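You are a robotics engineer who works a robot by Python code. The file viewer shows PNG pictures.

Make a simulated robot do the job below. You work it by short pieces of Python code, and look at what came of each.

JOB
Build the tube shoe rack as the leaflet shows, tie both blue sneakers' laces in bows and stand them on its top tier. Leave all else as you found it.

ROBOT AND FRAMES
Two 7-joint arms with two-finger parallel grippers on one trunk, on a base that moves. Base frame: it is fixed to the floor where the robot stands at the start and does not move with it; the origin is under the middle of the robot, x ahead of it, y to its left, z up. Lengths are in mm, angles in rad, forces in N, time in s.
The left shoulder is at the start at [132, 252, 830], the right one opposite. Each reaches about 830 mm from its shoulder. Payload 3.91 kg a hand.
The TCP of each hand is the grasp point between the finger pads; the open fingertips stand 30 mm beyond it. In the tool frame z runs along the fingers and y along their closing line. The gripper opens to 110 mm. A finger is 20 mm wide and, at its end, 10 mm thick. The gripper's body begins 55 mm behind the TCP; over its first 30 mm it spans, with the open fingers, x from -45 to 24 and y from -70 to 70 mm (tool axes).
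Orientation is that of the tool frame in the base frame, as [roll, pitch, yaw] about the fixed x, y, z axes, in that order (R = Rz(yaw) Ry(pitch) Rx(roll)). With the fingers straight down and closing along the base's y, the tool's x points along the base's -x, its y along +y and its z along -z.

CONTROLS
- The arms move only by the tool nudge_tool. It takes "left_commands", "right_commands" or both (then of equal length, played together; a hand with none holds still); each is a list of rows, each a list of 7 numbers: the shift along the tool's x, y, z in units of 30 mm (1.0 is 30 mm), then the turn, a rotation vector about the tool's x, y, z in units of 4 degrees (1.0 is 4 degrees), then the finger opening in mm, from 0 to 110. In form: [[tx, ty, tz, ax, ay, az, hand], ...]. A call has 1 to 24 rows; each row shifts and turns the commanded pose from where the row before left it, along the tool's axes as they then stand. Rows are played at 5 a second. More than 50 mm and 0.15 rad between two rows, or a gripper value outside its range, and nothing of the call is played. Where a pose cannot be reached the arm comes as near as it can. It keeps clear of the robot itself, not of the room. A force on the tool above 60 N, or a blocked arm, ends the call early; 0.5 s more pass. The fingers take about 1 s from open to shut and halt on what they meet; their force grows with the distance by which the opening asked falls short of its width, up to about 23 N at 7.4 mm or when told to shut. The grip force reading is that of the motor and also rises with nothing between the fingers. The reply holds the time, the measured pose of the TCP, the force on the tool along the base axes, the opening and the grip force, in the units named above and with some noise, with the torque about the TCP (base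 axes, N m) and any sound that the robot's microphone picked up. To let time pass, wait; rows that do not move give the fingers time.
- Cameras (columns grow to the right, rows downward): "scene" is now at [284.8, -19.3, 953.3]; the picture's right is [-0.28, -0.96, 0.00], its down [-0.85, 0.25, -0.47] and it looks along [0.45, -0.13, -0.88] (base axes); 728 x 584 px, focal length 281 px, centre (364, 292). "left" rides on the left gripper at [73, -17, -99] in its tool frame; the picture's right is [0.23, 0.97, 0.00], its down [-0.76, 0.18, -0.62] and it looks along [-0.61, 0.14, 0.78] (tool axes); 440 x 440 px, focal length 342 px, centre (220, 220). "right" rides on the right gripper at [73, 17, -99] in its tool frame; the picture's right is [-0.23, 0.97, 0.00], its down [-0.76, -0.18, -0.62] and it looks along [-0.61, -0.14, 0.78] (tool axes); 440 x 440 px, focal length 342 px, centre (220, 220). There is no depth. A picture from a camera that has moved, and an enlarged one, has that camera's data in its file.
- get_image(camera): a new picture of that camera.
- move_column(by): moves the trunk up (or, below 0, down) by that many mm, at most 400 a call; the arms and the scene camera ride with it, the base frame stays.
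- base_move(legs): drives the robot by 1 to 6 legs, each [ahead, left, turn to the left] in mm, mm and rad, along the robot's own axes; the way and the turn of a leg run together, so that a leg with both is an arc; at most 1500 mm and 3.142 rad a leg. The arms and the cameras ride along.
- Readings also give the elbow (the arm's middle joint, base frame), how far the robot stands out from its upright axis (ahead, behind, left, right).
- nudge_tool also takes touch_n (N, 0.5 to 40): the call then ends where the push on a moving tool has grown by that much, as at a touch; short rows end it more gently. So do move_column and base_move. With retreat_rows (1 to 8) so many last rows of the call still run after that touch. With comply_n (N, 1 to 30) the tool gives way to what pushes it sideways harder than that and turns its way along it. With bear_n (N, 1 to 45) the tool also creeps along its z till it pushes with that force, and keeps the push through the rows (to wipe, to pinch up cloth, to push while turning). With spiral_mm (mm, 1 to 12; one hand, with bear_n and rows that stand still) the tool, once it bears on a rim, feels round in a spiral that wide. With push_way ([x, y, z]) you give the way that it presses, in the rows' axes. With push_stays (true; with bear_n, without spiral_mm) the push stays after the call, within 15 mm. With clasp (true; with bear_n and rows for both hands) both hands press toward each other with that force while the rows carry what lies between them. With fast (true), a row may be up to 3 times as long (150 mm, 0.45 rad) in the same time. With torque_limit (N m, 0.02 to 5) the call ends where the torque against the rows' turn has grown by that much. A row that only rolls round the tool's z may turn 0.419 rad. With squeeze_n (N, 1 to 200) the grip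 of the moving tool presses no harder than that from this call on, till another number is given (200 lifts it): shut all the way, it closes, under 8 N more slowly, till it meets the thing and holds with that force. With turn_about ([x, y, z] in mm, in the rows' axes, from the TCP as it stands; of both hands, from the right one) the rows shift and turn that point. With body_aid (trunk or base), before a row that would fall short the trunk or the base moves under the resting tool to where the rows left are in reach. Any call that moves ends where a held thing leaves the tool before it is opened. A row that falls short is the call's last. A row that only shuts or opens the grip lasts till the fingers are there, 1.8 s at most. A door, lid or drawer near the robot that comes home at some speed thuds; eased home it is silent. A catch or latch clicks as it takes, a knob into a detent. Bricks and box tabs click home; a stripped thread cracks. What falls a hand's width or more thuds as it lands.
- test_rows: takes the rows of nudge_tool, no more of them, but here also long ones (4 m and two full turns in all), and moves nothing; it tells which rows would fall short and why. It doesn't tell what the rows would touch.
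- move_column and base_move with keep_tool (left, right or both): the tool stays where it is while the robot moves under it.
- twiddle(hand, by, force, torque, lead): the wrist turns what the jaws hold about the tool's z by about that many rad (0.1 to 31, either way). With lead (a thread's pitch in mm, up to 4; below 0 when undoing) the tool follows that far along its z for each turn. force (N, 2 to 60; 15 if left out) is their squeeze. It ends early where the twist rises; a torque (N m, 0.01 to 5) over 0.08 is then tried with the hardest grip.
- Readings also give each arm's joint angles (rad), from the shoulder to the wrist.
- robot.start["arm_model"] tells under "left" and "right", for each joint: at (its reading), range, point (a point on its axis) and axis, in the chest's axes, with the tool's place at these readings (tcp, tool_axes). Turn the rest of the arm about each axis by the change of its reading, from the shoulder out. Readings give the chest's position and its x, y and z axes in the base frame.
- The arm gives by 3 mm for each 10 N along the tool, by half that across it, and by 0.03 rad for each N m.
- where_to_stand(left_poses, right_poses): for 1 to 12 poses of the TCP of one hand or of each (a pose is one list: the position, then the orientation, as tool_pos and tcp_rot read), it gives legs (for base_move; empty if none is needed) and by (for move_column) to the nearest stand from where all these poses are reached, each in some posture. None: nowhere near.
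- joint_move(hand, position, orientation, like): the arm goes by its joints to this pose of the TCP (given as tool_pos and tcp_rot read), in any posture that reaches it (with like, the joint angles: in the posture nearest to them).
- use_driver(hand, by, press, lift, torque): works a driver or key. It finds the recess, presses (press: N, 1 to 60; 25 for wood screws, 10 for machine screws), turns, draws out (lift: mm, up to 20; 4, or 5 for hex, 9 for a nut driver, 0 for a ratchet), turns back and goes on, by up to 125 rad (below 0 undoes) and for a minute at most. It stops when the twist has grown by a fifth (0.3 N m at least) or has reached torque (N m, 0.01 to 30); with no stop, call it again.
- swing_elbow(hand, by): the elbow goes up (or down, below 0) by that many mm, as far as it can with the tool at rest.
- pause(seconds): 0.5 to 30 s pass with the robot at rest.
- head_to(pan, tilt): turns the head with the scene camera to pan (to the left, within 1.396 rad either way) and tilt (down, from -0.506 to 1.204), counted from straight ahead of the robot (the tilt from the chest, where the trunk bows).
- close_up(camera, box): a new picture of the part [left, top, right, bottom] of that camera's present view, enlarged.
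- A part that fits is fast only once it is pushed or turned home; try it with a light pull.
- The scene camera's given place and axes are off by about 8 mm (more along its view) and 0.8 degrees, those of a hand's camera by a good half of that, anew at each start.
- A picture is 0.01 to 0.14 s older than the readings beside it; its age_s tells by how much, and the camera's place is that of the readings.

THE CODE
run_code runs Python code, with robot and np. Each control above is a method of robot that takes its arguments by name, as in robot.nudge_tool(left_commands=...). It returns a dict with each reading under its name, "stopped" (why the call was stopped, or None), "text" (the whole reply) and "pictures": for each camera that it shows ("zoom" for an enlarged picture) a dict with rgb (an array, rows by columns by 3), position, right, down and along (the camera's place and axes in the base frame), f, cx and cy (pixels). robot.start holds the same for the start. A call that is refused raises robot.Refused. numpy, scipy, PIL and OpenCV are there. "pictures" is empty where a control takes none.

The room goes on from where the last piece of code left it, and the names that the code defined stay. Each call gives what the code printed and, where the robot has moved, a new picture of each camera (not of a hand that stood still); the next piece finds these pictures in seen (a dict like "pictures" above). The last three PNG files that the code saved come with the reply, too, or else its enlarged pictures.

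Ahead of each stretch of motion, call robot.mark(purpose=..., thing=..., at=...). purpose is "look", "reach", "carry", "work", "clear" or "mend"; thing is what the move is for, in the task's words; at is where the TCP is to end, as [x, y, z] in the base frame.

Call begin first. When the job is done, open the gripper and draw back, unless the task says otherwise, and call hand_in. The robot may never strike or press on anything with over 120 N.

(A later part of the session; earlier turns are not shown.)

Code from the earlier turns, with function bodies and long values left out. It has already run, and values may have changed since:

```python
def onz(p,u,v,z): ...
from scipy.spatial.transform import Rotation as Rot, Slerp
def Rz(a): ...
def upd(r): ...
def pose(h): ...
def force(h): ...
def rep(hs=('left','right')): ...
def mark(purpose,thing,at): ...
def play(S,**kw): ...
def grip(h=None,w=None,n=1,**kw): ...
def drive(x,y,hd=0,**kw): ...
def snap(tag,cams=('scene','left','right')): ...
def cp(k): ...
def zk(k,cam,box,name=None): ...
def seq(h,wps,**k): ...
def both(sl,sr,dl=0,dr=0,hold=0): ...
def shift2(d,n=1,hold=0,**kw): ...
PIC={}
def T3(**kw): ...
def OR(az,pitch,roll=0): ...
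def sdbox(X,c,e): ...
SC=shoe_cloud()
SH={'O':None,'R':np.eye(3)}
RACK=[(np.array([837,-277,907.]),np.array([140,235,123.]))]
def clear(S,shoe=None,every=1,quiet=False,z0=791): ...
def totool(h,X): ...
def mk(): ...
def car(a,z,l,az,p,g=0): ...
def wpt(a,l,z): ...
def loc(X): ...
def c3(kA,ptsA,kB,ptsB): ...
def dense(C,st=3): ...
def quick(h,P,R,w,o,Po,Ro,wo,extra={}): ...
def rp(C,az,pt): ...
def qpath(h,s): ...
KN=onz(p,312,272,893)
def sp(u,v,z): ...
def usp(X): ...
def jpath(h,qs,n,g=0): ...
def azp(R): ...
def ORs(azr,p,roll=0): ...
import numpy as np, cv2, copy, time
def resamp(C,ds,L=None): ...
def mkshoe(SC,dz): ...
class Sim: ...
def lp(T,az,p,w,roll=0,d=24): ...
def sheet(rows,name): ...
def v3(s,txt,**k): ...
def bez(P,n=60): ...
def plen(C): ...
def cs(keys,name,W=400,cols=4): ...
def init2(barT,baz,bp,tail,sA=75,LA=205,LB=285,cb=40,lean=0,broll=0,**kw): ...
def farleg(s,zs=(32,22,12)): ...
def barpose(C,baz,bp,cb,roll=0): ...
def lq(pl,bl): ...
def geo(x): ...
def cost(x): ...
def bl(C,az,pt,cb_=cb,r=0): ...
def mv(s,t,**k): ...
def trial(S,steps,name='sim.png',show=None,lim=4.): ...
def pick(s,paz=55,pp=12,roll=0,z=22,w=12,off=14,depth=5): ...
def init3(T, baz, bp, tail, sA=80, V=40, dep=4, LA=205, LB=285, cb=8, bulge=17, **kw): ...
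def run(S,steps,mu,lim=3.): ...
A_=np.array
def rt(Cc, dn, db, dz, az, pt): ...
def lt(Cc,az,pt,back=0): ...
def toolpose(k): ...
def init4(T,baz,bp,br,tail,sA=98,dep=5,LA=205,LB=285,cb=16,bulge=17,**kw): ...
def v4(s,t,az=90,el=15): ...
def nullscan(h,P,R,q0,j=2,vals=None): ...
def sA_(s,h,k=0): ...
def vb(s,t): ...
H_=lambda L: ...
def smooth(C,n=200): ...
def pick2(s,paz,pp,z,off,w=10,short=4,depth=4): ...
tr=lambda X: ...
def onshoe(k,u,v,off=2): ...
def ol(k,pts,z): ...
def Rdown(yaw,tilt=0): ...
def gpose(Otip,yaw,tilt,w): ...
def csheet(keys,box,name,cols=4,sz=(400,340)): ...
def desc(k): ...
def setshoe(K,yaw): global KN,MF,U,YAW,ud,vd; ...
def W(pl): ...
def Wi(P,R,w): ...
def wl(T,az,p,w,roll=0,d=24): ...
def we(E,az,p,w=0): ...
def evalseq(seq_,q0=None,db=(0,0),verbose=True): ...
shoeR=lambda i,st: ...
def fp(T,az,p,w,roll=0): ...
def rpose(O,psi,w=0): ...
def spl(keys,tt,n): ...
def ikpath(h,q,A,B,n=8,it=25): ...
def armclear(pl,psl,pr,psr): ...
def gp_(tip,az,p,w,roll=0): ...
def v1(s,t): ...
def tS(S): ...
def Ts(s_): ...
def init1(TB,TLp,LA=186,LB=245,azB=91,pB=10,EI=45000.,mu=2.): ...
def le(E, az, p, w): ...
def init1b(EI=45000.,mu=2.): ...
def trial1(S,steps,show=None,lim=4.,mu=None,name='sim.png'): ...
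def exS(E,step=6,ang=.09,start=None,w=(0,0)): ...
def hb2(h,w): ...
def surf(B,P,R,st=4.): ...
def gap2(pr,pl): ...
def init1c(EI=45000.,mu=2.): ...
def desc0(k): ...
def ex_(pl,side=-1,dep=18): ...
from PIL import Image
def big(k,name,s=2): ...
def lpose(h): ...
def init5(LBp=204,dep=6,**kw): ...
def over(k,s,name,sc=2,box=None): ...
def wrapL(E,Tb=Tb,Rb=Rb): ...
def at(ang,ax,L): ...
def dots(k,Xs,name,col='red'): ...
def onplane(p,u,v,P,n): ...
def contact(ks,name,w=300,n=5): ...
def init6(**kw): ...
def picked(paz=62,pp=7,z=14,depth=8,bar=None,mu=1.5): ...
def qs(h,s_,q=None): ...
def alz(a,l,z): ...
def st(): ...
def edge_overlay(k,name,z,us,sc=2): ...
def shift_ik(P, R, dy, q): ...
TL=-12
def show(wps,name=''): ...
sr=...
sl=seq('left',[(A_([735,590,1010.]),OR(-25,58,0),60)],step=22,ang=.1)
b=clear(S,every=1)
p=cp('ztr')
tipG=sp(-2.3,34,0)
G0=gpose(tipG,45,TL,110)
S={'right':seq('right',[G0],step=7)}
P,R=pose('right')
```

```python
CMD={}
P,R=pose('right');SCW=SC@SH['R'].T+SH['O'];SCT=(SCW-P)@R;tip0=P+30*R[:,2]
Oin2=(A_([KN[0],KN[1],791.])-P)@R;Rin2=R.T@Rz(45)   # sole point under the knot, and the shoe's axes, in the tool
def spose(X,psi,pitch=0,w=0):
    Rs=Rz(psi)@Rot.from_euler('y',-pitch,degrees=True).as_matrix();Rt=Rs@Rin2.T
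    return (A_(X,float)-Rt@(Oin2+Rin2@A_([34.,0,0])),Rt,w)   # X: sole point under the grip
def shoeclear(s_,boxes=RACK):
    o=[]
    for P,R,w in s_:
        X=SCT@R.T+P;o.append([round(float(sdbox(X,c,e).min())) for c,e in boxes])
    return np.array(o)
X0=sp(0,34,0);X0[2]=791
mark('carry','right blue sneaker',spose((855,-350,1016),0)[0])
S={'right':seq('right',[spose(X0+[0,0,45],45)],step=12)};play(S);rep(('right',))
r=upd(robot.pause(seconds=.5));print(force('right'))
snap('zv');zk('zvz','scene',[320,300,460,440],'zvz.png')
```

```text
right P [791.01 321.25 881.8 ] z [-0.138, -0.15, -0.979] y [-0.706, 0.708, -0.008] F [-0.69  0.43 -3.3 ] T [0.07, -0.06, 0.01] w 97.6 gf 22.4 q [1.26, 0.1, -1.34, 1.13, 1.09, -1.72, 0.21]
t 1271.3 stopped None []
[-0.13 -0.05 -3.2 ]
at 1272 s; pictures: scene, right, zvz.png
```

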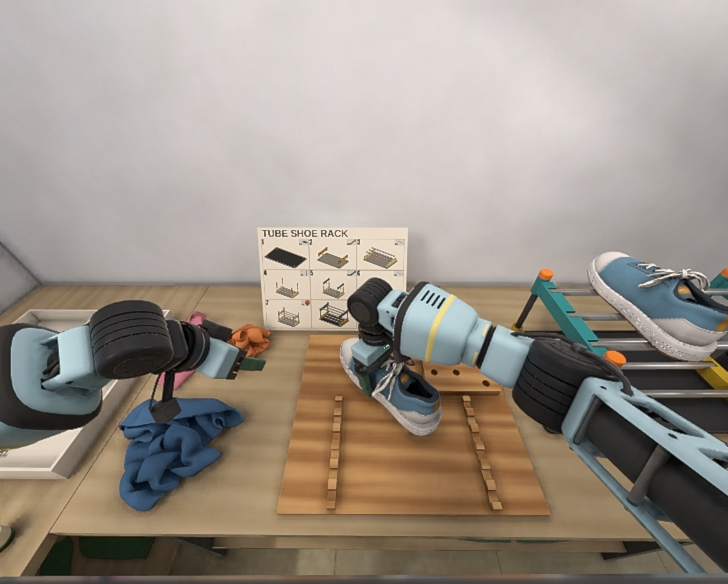

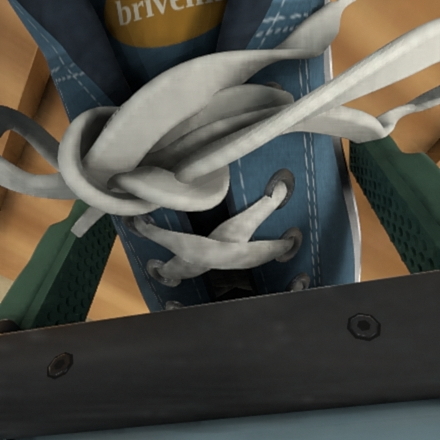

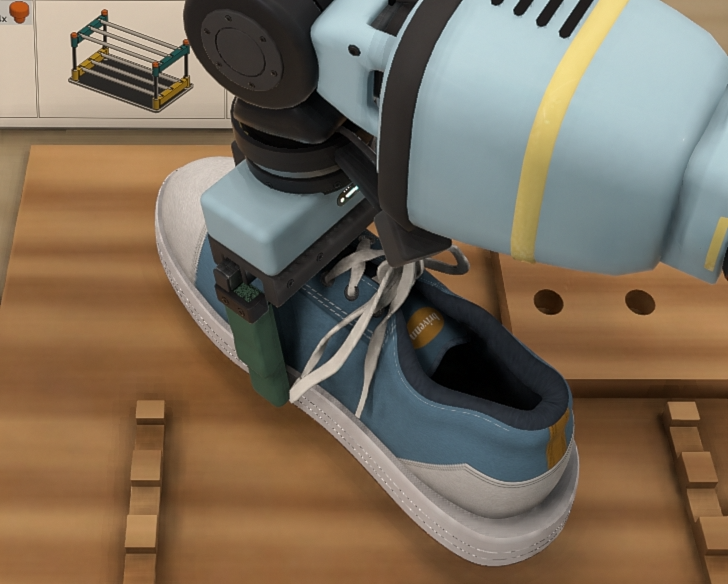

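```python
CMD={}
sr=seq('right',[spose((778,285,900),38),spose((765,170,1010),22),spose((768,30,1115),6,2),spose((788,-70,1163),0,4),spose((792,-150,1165),0,4)],step=24,ang=.07,blend=40)
S={'right':sr};print(len(sr));sc=shoeclear(sr);print(sc.min(0),sc.argmin(0));b=clear(S,every=2,shoe=lambda i,st:(None,None));tS(S)
assert sc[:,0].min()>25 and sc[:,4].min()>20 and b['rack'][0]>20
play(S);rep(('right',))
snap('zw');zk('zwz','scene',[480,130,728,378],'zwz.png')
```

```text
27
[73 82 59 43 32] [15  0  0  0 23]
arms 232.0@0  | fingers 212.3@0 rfina/tipb | hand-arm 162.4@0 lbody | hands 148.1@0 rbody/tipb | r_armz 229.8@0  | r_bench 149.9@0 body | r_jmarg 0.0@8  | r_tipbench 70.3@0 tipa | rack 50.6@24 rtipb
every row is in reach
right P [ 793.41 -152.16 1211.8 ] z [-0.136, -0.009, -0.991] y [0.006, 1.0, -0.01] F [ 0.09 -0.04 -3.2 ] T [0.03, -0.03, -0.01] w 97.3 gf 22.6 q [2.15, 1.0, -1.75, 1.1, 1.69, -1.95, 0.1]
t 1278.4 stopped None []
at 1279 s; pictures: scene, right, zwz.png
```

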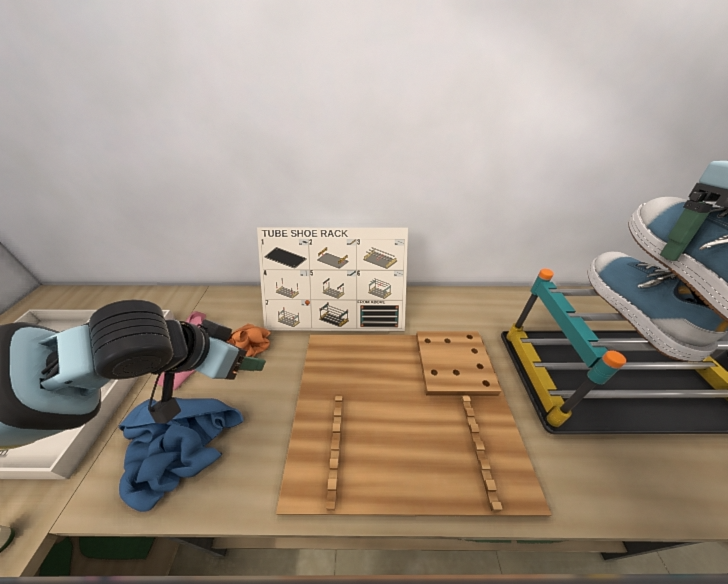

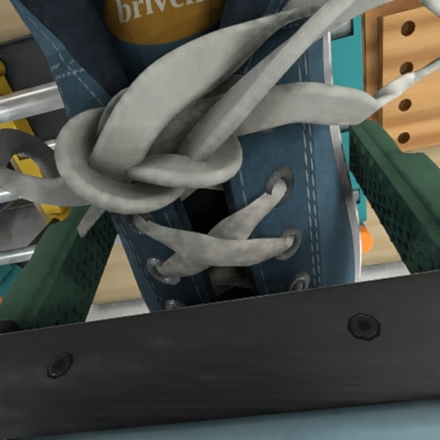

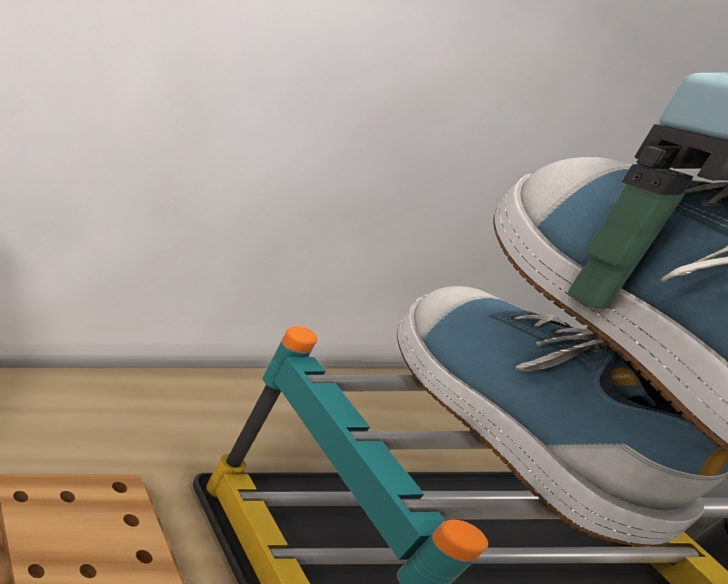

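```python
r=drive(313,160,0);CMD={};print(r['stopped'] if isinstance(r,dict) else r)
upd(robot.head_to(pan=-0.62,tilt=0.55));rep()
snap('zx');zk('zxz','scene',[240,150,560,470],'zxz.png')
```

```text
base [313.21 163.81] 0.2 None [549.0, 280.0, 597.0, 589.0]
None
left P [ 735.47  390.5  1009.1 ] z [0.476, -0.224, -0.85] y [0.424, 0.905, -0.001] F [-0.09  0.04 -0.9 ] T [-0.0, -0.01, 0.0] w 60.9 gf 0.1 q [0.98, 1.03, -0.96, 2.26, 0.9, -1.3, 0.67]
right P [ 794.13 -353.04 1210.9 ] z [-0.136, -0.009, -0.991] y [0.004, 1.0, -0.01] F [-0.41  0.3  -3.4 ] T [-0.03, -0.07, 0.0] w 97.3 gf 22.6 q [2.15, 1.0, -1.75, 1.1, 1.7, -1.95, 0.1]
t 1283.4 stopped None []
at 1283 s; pictures: scene, right, left, zxz.png
```

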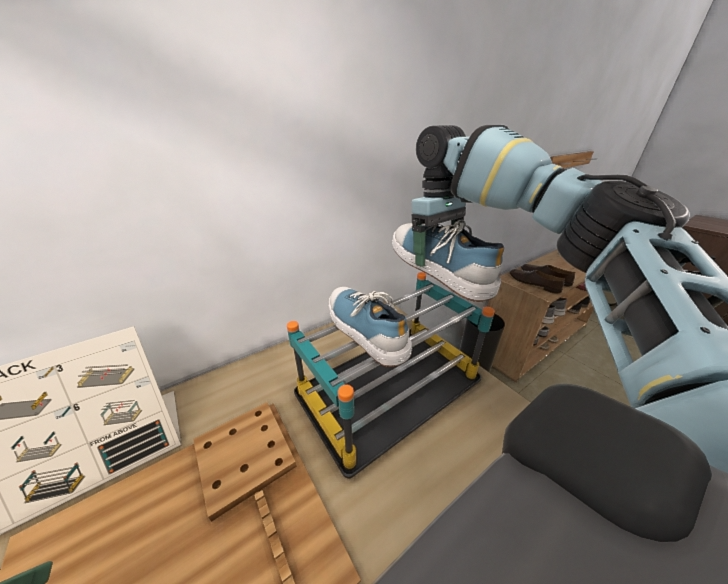

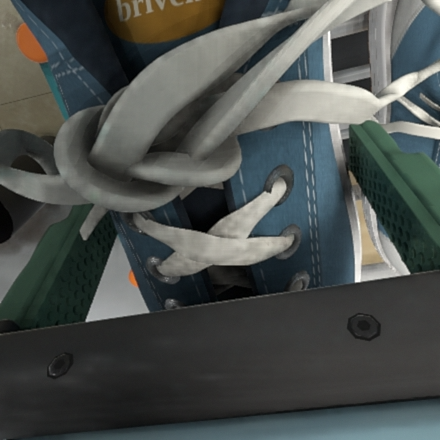

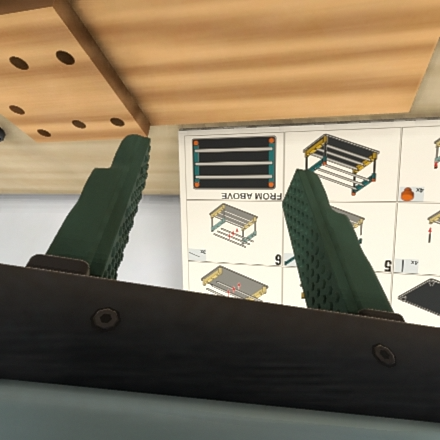

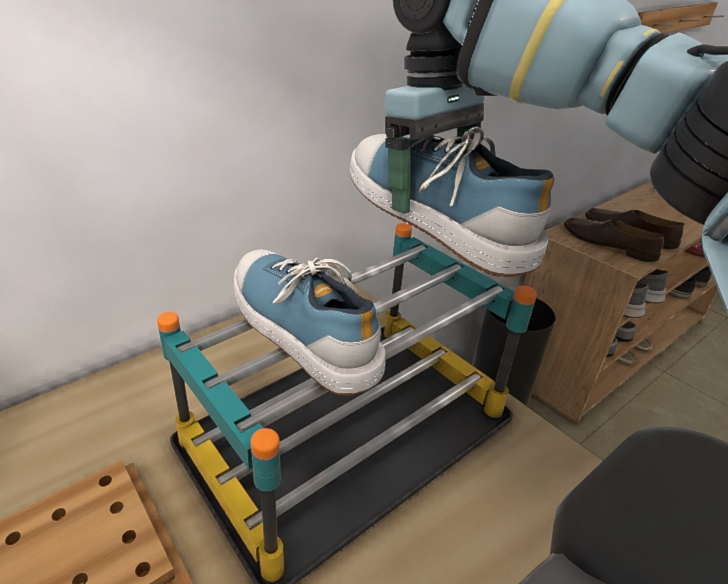

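```python
p=cp('zxz');caps=np.array([onz(p,*uv,1030) for uv in[(168,318),(265,438),(403,228),(525,292)]]);print(caps.round(),caps.mean(0).round())
print('left shoe heel/toe',onz(p,352,393,1016).round(),onz(p,237,275,1035).round())
sr=seq('right',[spose((830,-352,1105),0,1.5),spose((854,-352,1055),0),spose((855,-352,1031),0)],step=14,ang=.05,blend=20)
S={'right':sr};sc=shoeclear(sr);print(len(sr),sc.min(0));b=clear(S,every=1,shoe=lambda i,st:(None,None));tS({'right':sr+[spose((855,-352,1012),0)]})
assert abs(caps.mean(0)[0]-837)<20 and abs(caps.mean(0)[1]+277)<20
play(S,touch_n=5);rep(('right',))
snap('zy');zk('zyz','scene',[300,220,520,440],'zyz.png')
```

```text
[[ 954.  -61. 1030.]
 [ 718.  -63. 1030.]
 [ 954. -489. 1030.]
 [ 719. -492. 1030.]] [ 836. -276. 1030.]
left shoe heel/toe [ 724. -181. 1016.] [ 984. -181. 1035.]
12 [  4 472 754 405  38]
arms 610.4@11  | fingers 697.1@11 rfina/tipb | hand-arm 592.7@11 lbody | hands 636.0@11 rbody/body | r_armz 413.6@11  | r_bench 333.8@11 body | r_jmarg 7.4@0  | r_tipbench 254.1@11 tipa | rack 15.1@11 rtipa
every row is in reach
right P [ 859.44 -356.55 1075.9 ] z [-0.207, -0.008, -0.978] y [0.001, 1.0, -0.008] F [-0.25  0.66 -3.9 ] T [-0.01, -0.06, -0.01] w 97.3 gf 22.4 q [1.82, 0.73, -1.73, 0.61, 1.66, -1.76, -0.12]
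t 1290.0 stopped None []
at 1290 s; pictures: scene, right, zyz.png
```

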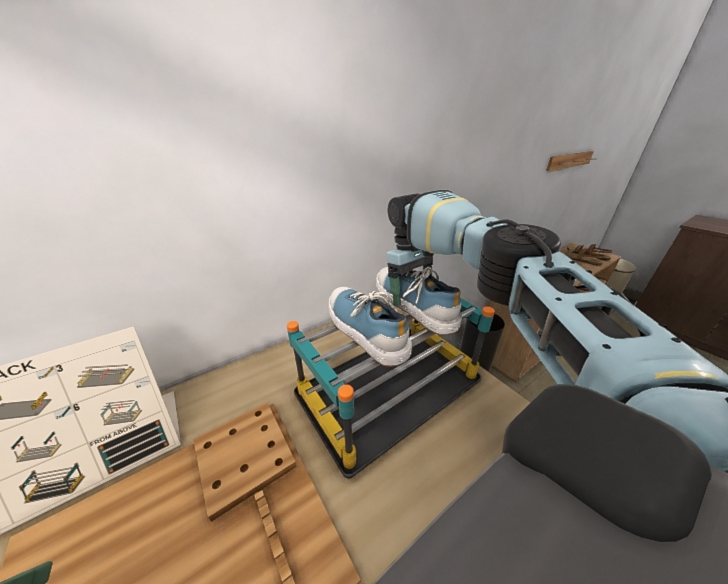

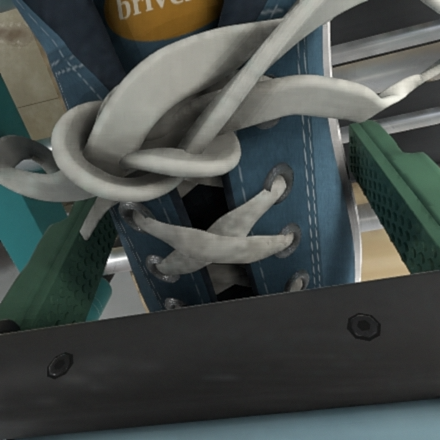

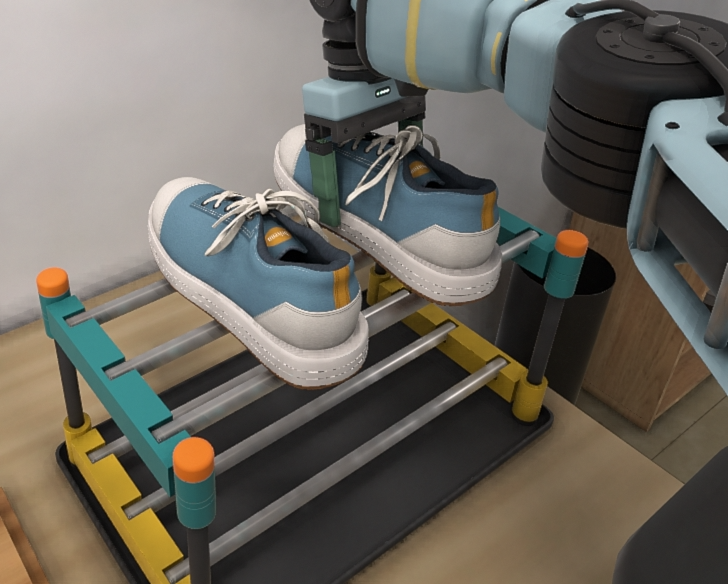

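```python
P,R=pose('right');print((P+30*R[:,2]).round(1));CMD={}
S={'right':seq('right',[(P-[0,0,16],R,0)],step=2.5,ease=False)};play(S,touch_n=3);rep(('right',))
P,R=pose('right');print((P+30*R[:,2]).round(1))
r=upd(robot.pause(seconds=.8));print(r['text'][r['text'].find('right_mean'):][:50])
snap('zz');zk('zzz','scene',[350,240,500,390],'zzz.png')
```

```text
[ 853.2 -356.8 1046.5]
right P [ 861.27 -354.97 1061.2 ] z [-0.209, -0.006, -0.978] y [0.003, 1.0, -0.006] F [-0.25  0.66 -2.7 ] T [-0.03, -0.03, -0.04] w 97.3 gf 22.9 q [1.79, 0.72, -1.72, 0.58, 1.65, -1.74, -0.13]
t 1291.8 stopped None []
[ 855.  -355.1 1031.9]
right_mean force: [-0.06, -0.18, -2.55]
right_torq
at 1293 s; pictures: scene, right, zzz.png
```

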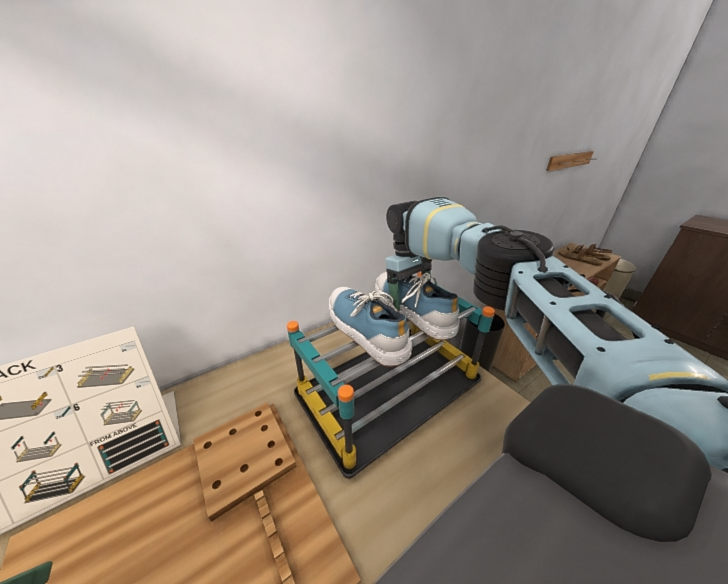

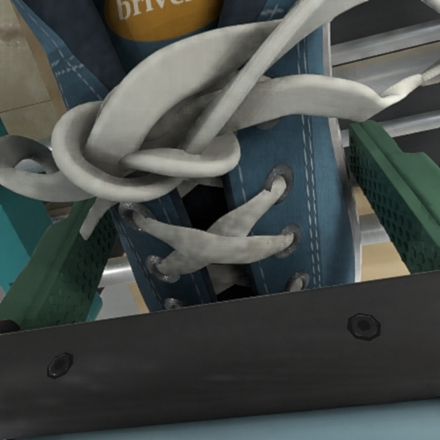

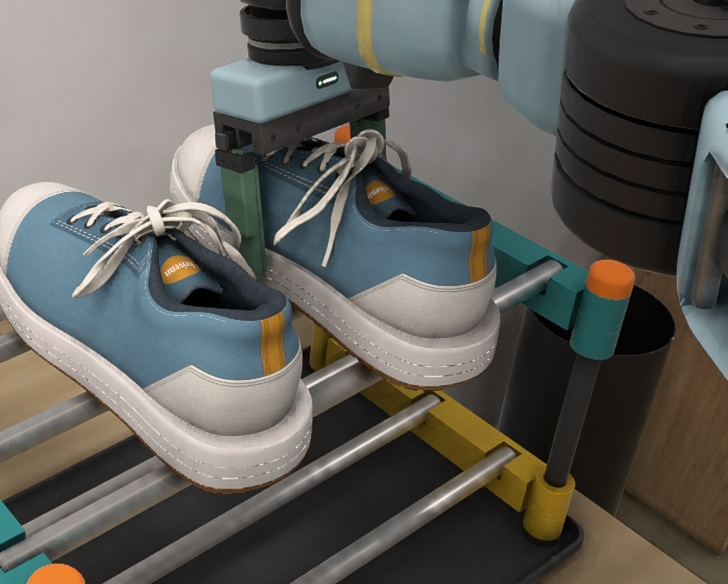

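```python
zk('k1','scene',[405,260,445,292],'k1.png');zk('k2','scene',[360,280,400,312],'k2.png')
ims=[np.array(PIC[k]['rgb']).astype(np.uint8)[40:260] for k in('zur','zvr','zwr','zxr','zyr','zzr')]
Image.fromarray(np.vstack([np.hstack(ims[:3]),np.hstack(ims[3:])])).save('k3.png')
```

```text
at 1293 s; pictures: k1.png, k2.png, k3.png
```

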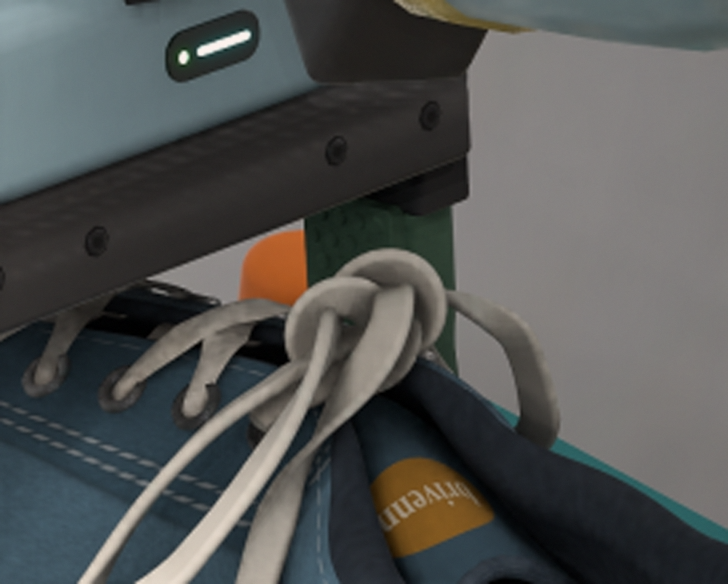

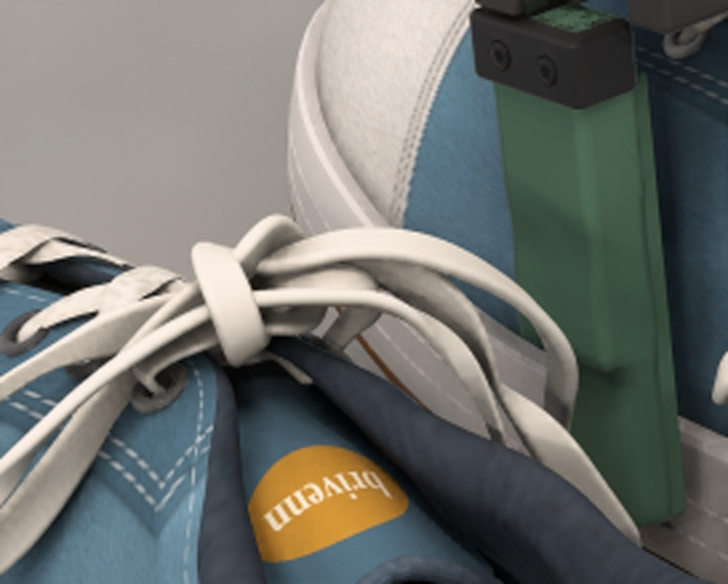

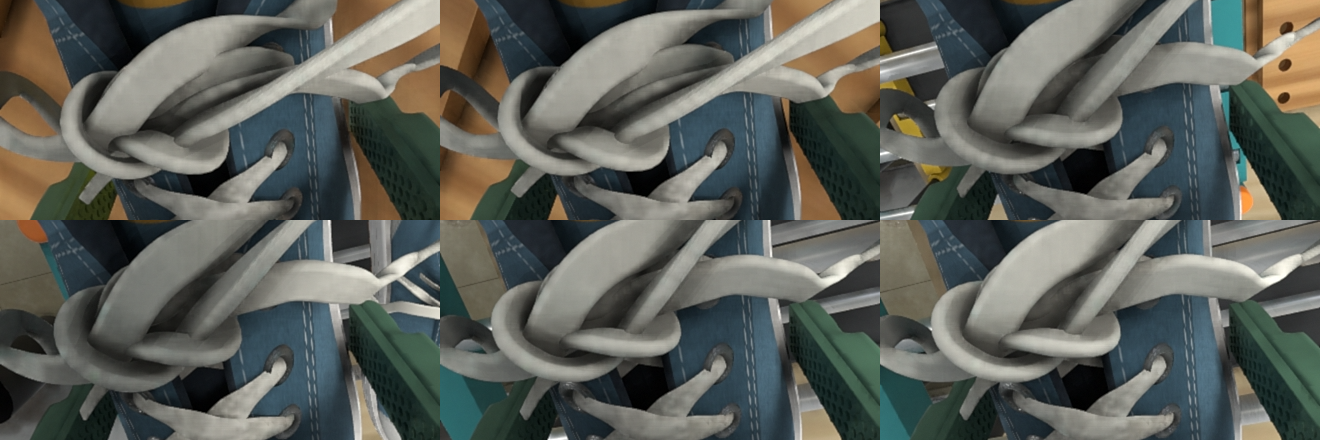

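```python
ks=['t4r','u3r','u4r','u8r','v1r','v2r','v3r','v4r','zzr'];contact(ks,'k3.png',440,3)
```

```text
at 1293 s; pictures: k3.png
```

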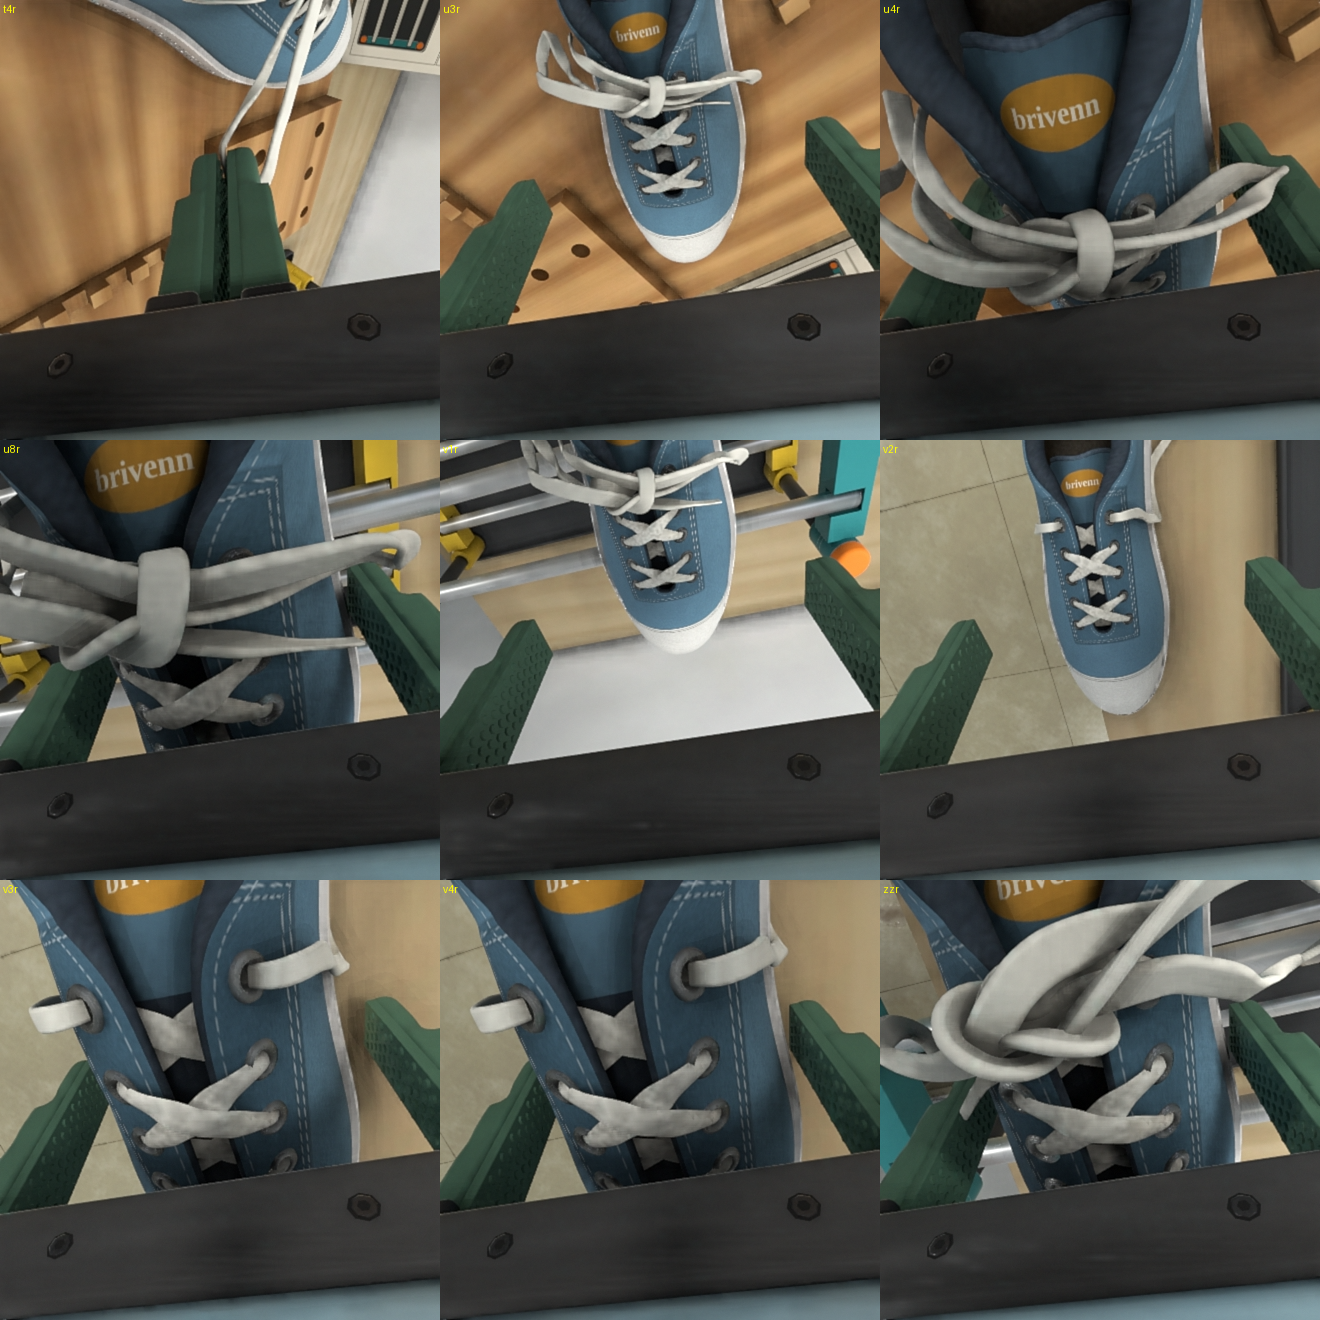

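```python
zk('k4','right',[30,40,270,280],'k4.png')
def toshoe(X): 
    P,R=pose('right');return np.round(((np.array(X)-P)@R-Oin2)@Rin2,1)
for n,a,b in[('collar top',(400,262),(72,135)),('ring',(300,320),(228,150)),('eyelet2',(198,405),(280,178)),('eyelet3',(122,392),(290,238))]:
    X,e=T3(k1=a,zzr=b);print(n,toshoe(X),e)
A=np.array(PIC['zqz']['rgb']).astype(np.uint8)[250:500,220:470];B=np.array(PIC['zrz']['rgb']).astype(np.uint8)[308:558,220:470]
Image.fromarray(np.hstack([A,B])).resize((1000,500),Image.LANCZOS).save('k5.png')
```

```text
collar top [ -6.   -7.3 117.6] [2.2, 2.2]
ring [  1.1   7.  108.4] [0.6, 0.6]
eyelet2 [13.4 14.1 90.5] [0.5, 0.5]
eyelet3 [30.1 14.2 85.4] [0.0, 0.0]
at 1293 s; pictures: k4.png, k5.png
```

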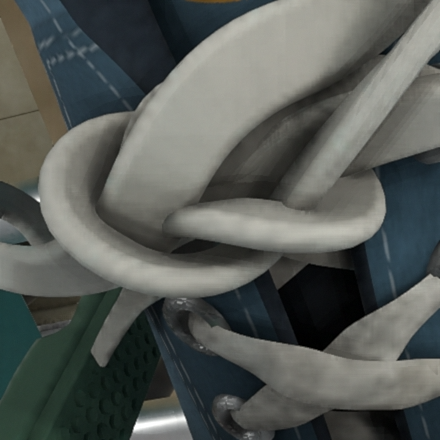

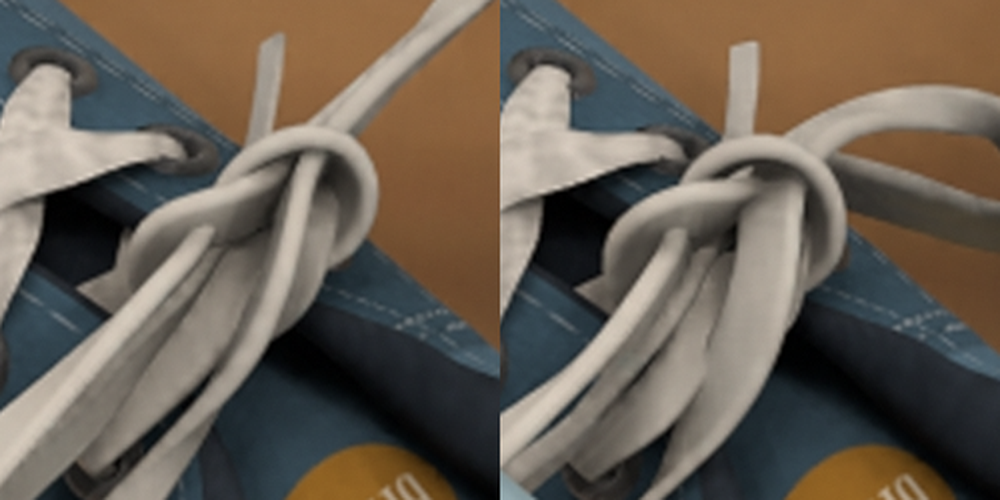

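```python
shift2({'right':A_([0,0,-2.5])},n=2,hold=3,touch_n=4);CMD={};rep(('right',))
P,R=pose('right');tip=P+30*R[:,2];print(tip.round(1))
mark('clear','right blue sneaker',gpose((800,-355,1200),0,8,110)[0])
grip('right',110);rep(('right',))
snap('f0');zk('f0z','scene',[350,240,500,390],'f0z.png')
zt=R[:,2]
sr=seq('right',[gpose(tip-zt*40,0,-12,110),gpose(tip+[10,0,85],0,-4,110),gpose(tip+[0,0,130],0,8,110)],step=12,ang=.06,blend=15)
SH['O']=P+R@Oin2+[0,0,98];SH['R']=R@Rin2
b=clear({'right':sr});tS({'right':sr})
```

```text
right P [ 859.99 -354.16 1060.2 ] z [-0.214, -0.006, -0.977] y [0.003, 1.0, -0.006] F [ 0.87 -0.51 -2.1 ] T [-0.04, 0.07, -0.02] w 97.3 gf 22.6 q [1.79, 0.71, -1.72, 0.58, 1.65, -1.74, -0.13]
t 1293.8 stopped None []
[ 853.6 -354.3 1030.9]
right P [ 860.69 -355.04 1057.8 ] z [-0.201, -0.007, -0.98] y [0.002, 1.0, -0.007] F [-0.44 -0.24  0.5 ] T [-0.0, 0.01, 0.02] w 109.8 gf 0.0 q [1.79, 0.73, -1.72, 0.61, 1.66, -1.73, -0.12]
t 1294.5 stopped None []
arms 589.8@3  | fingers 643.2@0 rfina/tipb | hand-arm 572.4@3 lbody | hands 634.3@0 lbody/fina | r_armz 401.0@0  | r_bench 321.3@0 body | r_jmarg 20.5@3  | r_shoe 15.2@0 body | r_tipbench 241.1@0 tipa | r_tipshoe -0.1@0 tipa | rack 2.1@0 rtipa
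every row is in reach
at 1294 s; pictures: scene, right, f0z.png
```

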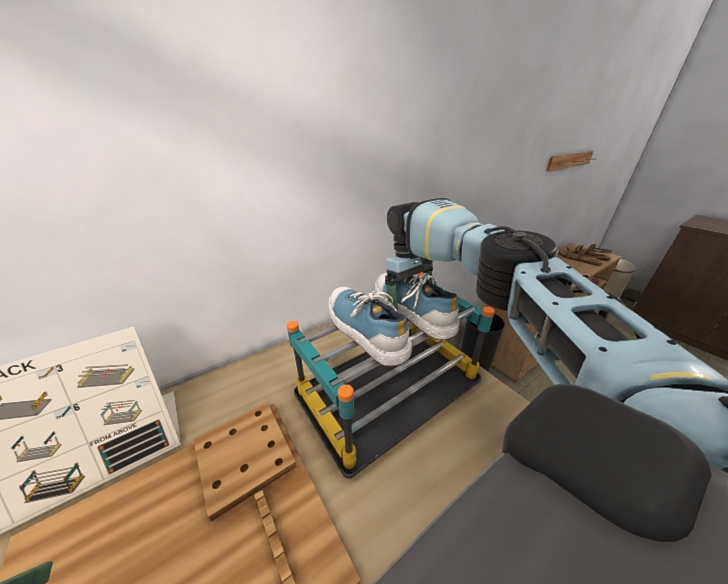

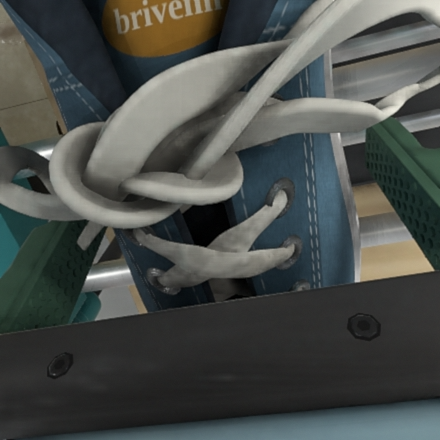

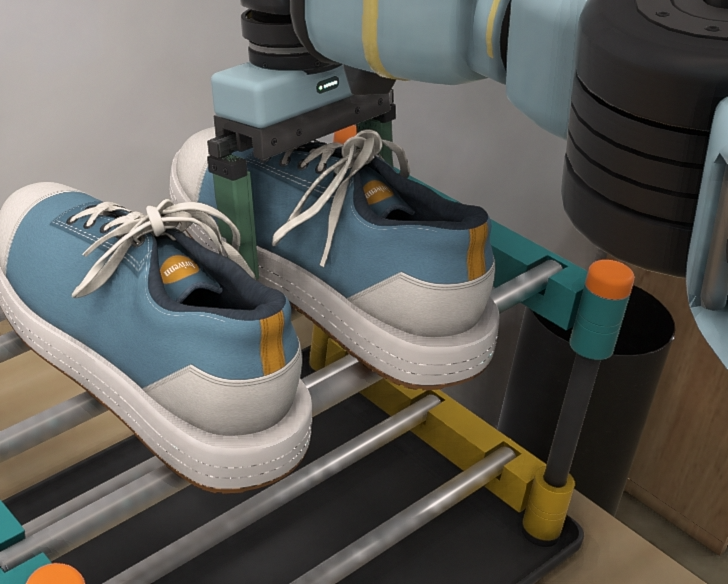

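```python
CMD={}
P,R=pose('right');tip=P+30*R[:,2];zt=R[:,2]
sr=seq('right',[gpose(tip-zt*40,0,-12,110),gpose(tip+[12,0,90],0,-4,110),gpose(tip+[0,0,140],0,8,110)],step=12,ang=.06,blend=15)
play({'right':sr},touch_n=4);rep(('right',))
snap('f1');zk('f1z','scene',[280,240,510,470],'f1z.png');zk('f1rz','right',[60,0,400,260],'f1rz.png')
```

```text
right P [ 850.37 -355.69 1200.4 ] z [0.134, 0.003, -0.991] y [-0.002, 1.0, 0.003] F [ 0.64 -0.29  0.3 ] T [0.02, -0.02, 0.01] w 109.8 gf 0.1 q [2.09, 1.0, -1.68, 1.07, 1.64, -1.67, 0.08]
t 1300.7 stopped None []
at 1301 s; pictures: scene, right, f1z.png, f1rz.png
```

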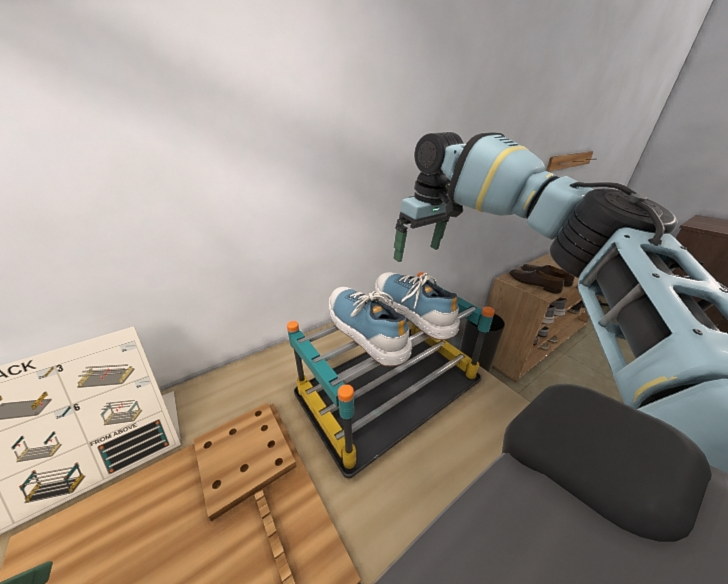

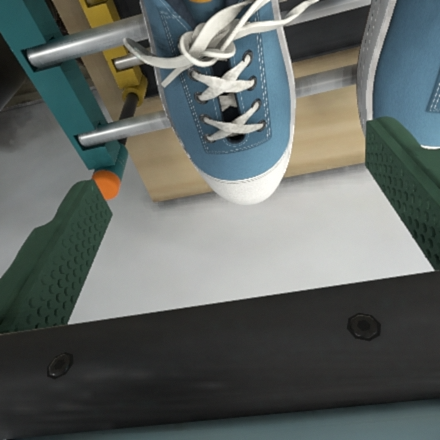

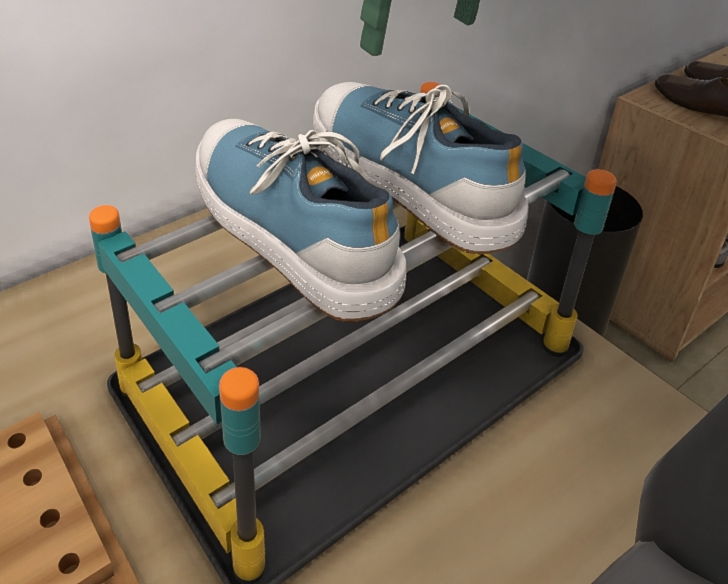

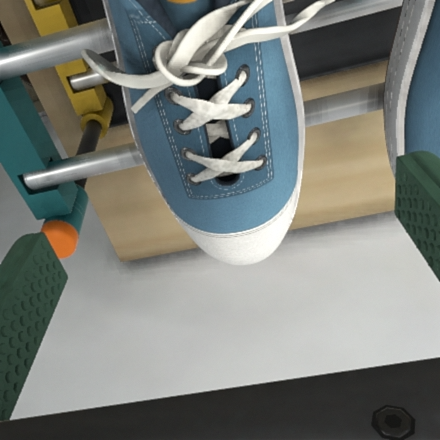

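```python
CMD={}
tg=gpose((700,-340,1215),0,14,110);mark('clear','right blue sneaker',tg[0])
sr=seq('right',[tg],step=20,ang=.06);q,e=qs('right',sr);print(np.round(q[-1],2),max(e));tS({'right':sr})
play({'right':sr},touch_n=6);rep()
snap('f2');zk('f2rz','right',[130,0,440,200],'f2rz.png');zk('f2z','scene',[345,255,455,335],'f2z.png');zk('f2z2','scene',[0,320,200,520],'f2z2.png')
```

```text
[ 2.28  1.47 -1.59  1.81  1.66 -1.82  0.36] 0.7262911906197471
every row is in reach
left P [ 735.14  390.76 1009.2 ] z [0.476, -0.223, -0.85] y [0.424, 0.906, -0.001] F [ 0.27 -0.13  0.6 ] T [-0.01, 0.0, -0.02] w 60.9 gf 0.0 q [1.0, 1.03, -0.96, 2.27, 0.9, -1.31, 0.67]
right P [ 693.9 -339.3 1243.3] z [0.247, -0.002, -0.969] y [-0.002, 1.0, -0.003] F [ 0.52  0.42 -0.5 ] T [0.01, 0.03, 0.02] w 109.8 gf 0.1 q [2.3, 1.47, -1.59, 1.82, 1.66, -1.83, 0.36]
t 1307.8 stopped None []
at 1308 s; pictures: scene, right, f2rz.png, f2z.png, f2z2.png
```

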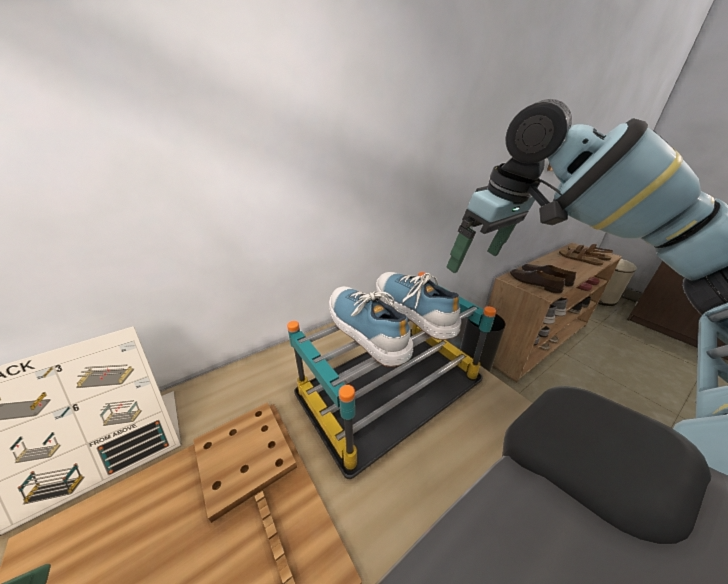

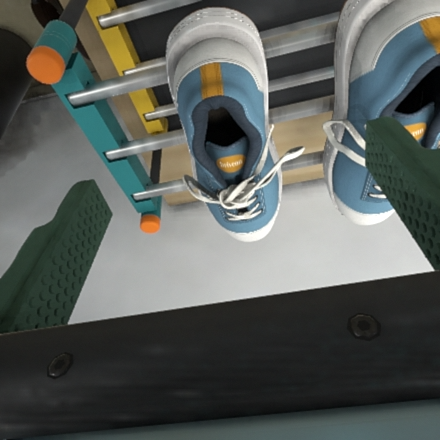

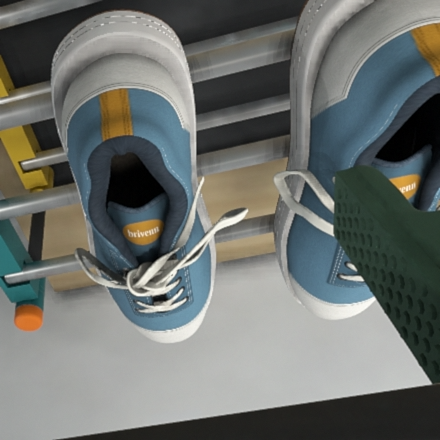

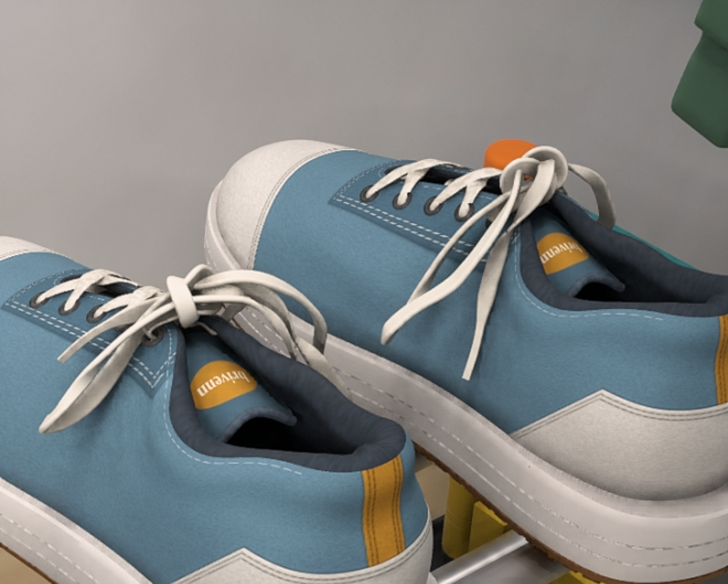

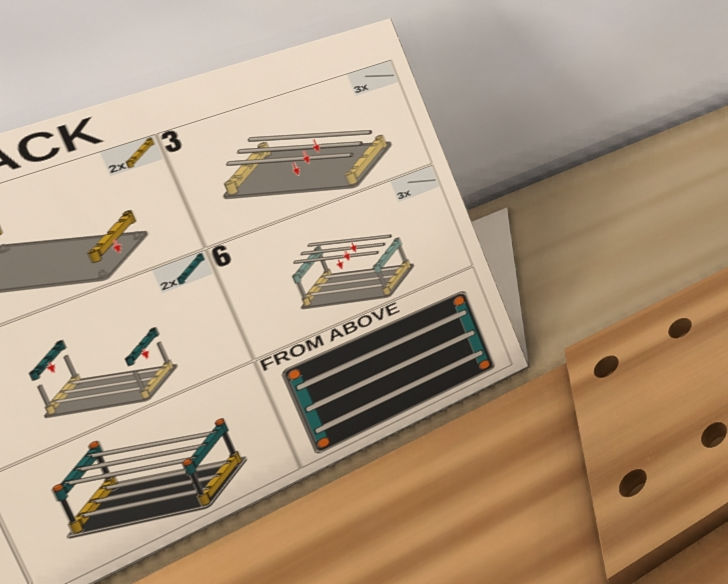

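Request:
hand_in()

```text
Handed in.
```

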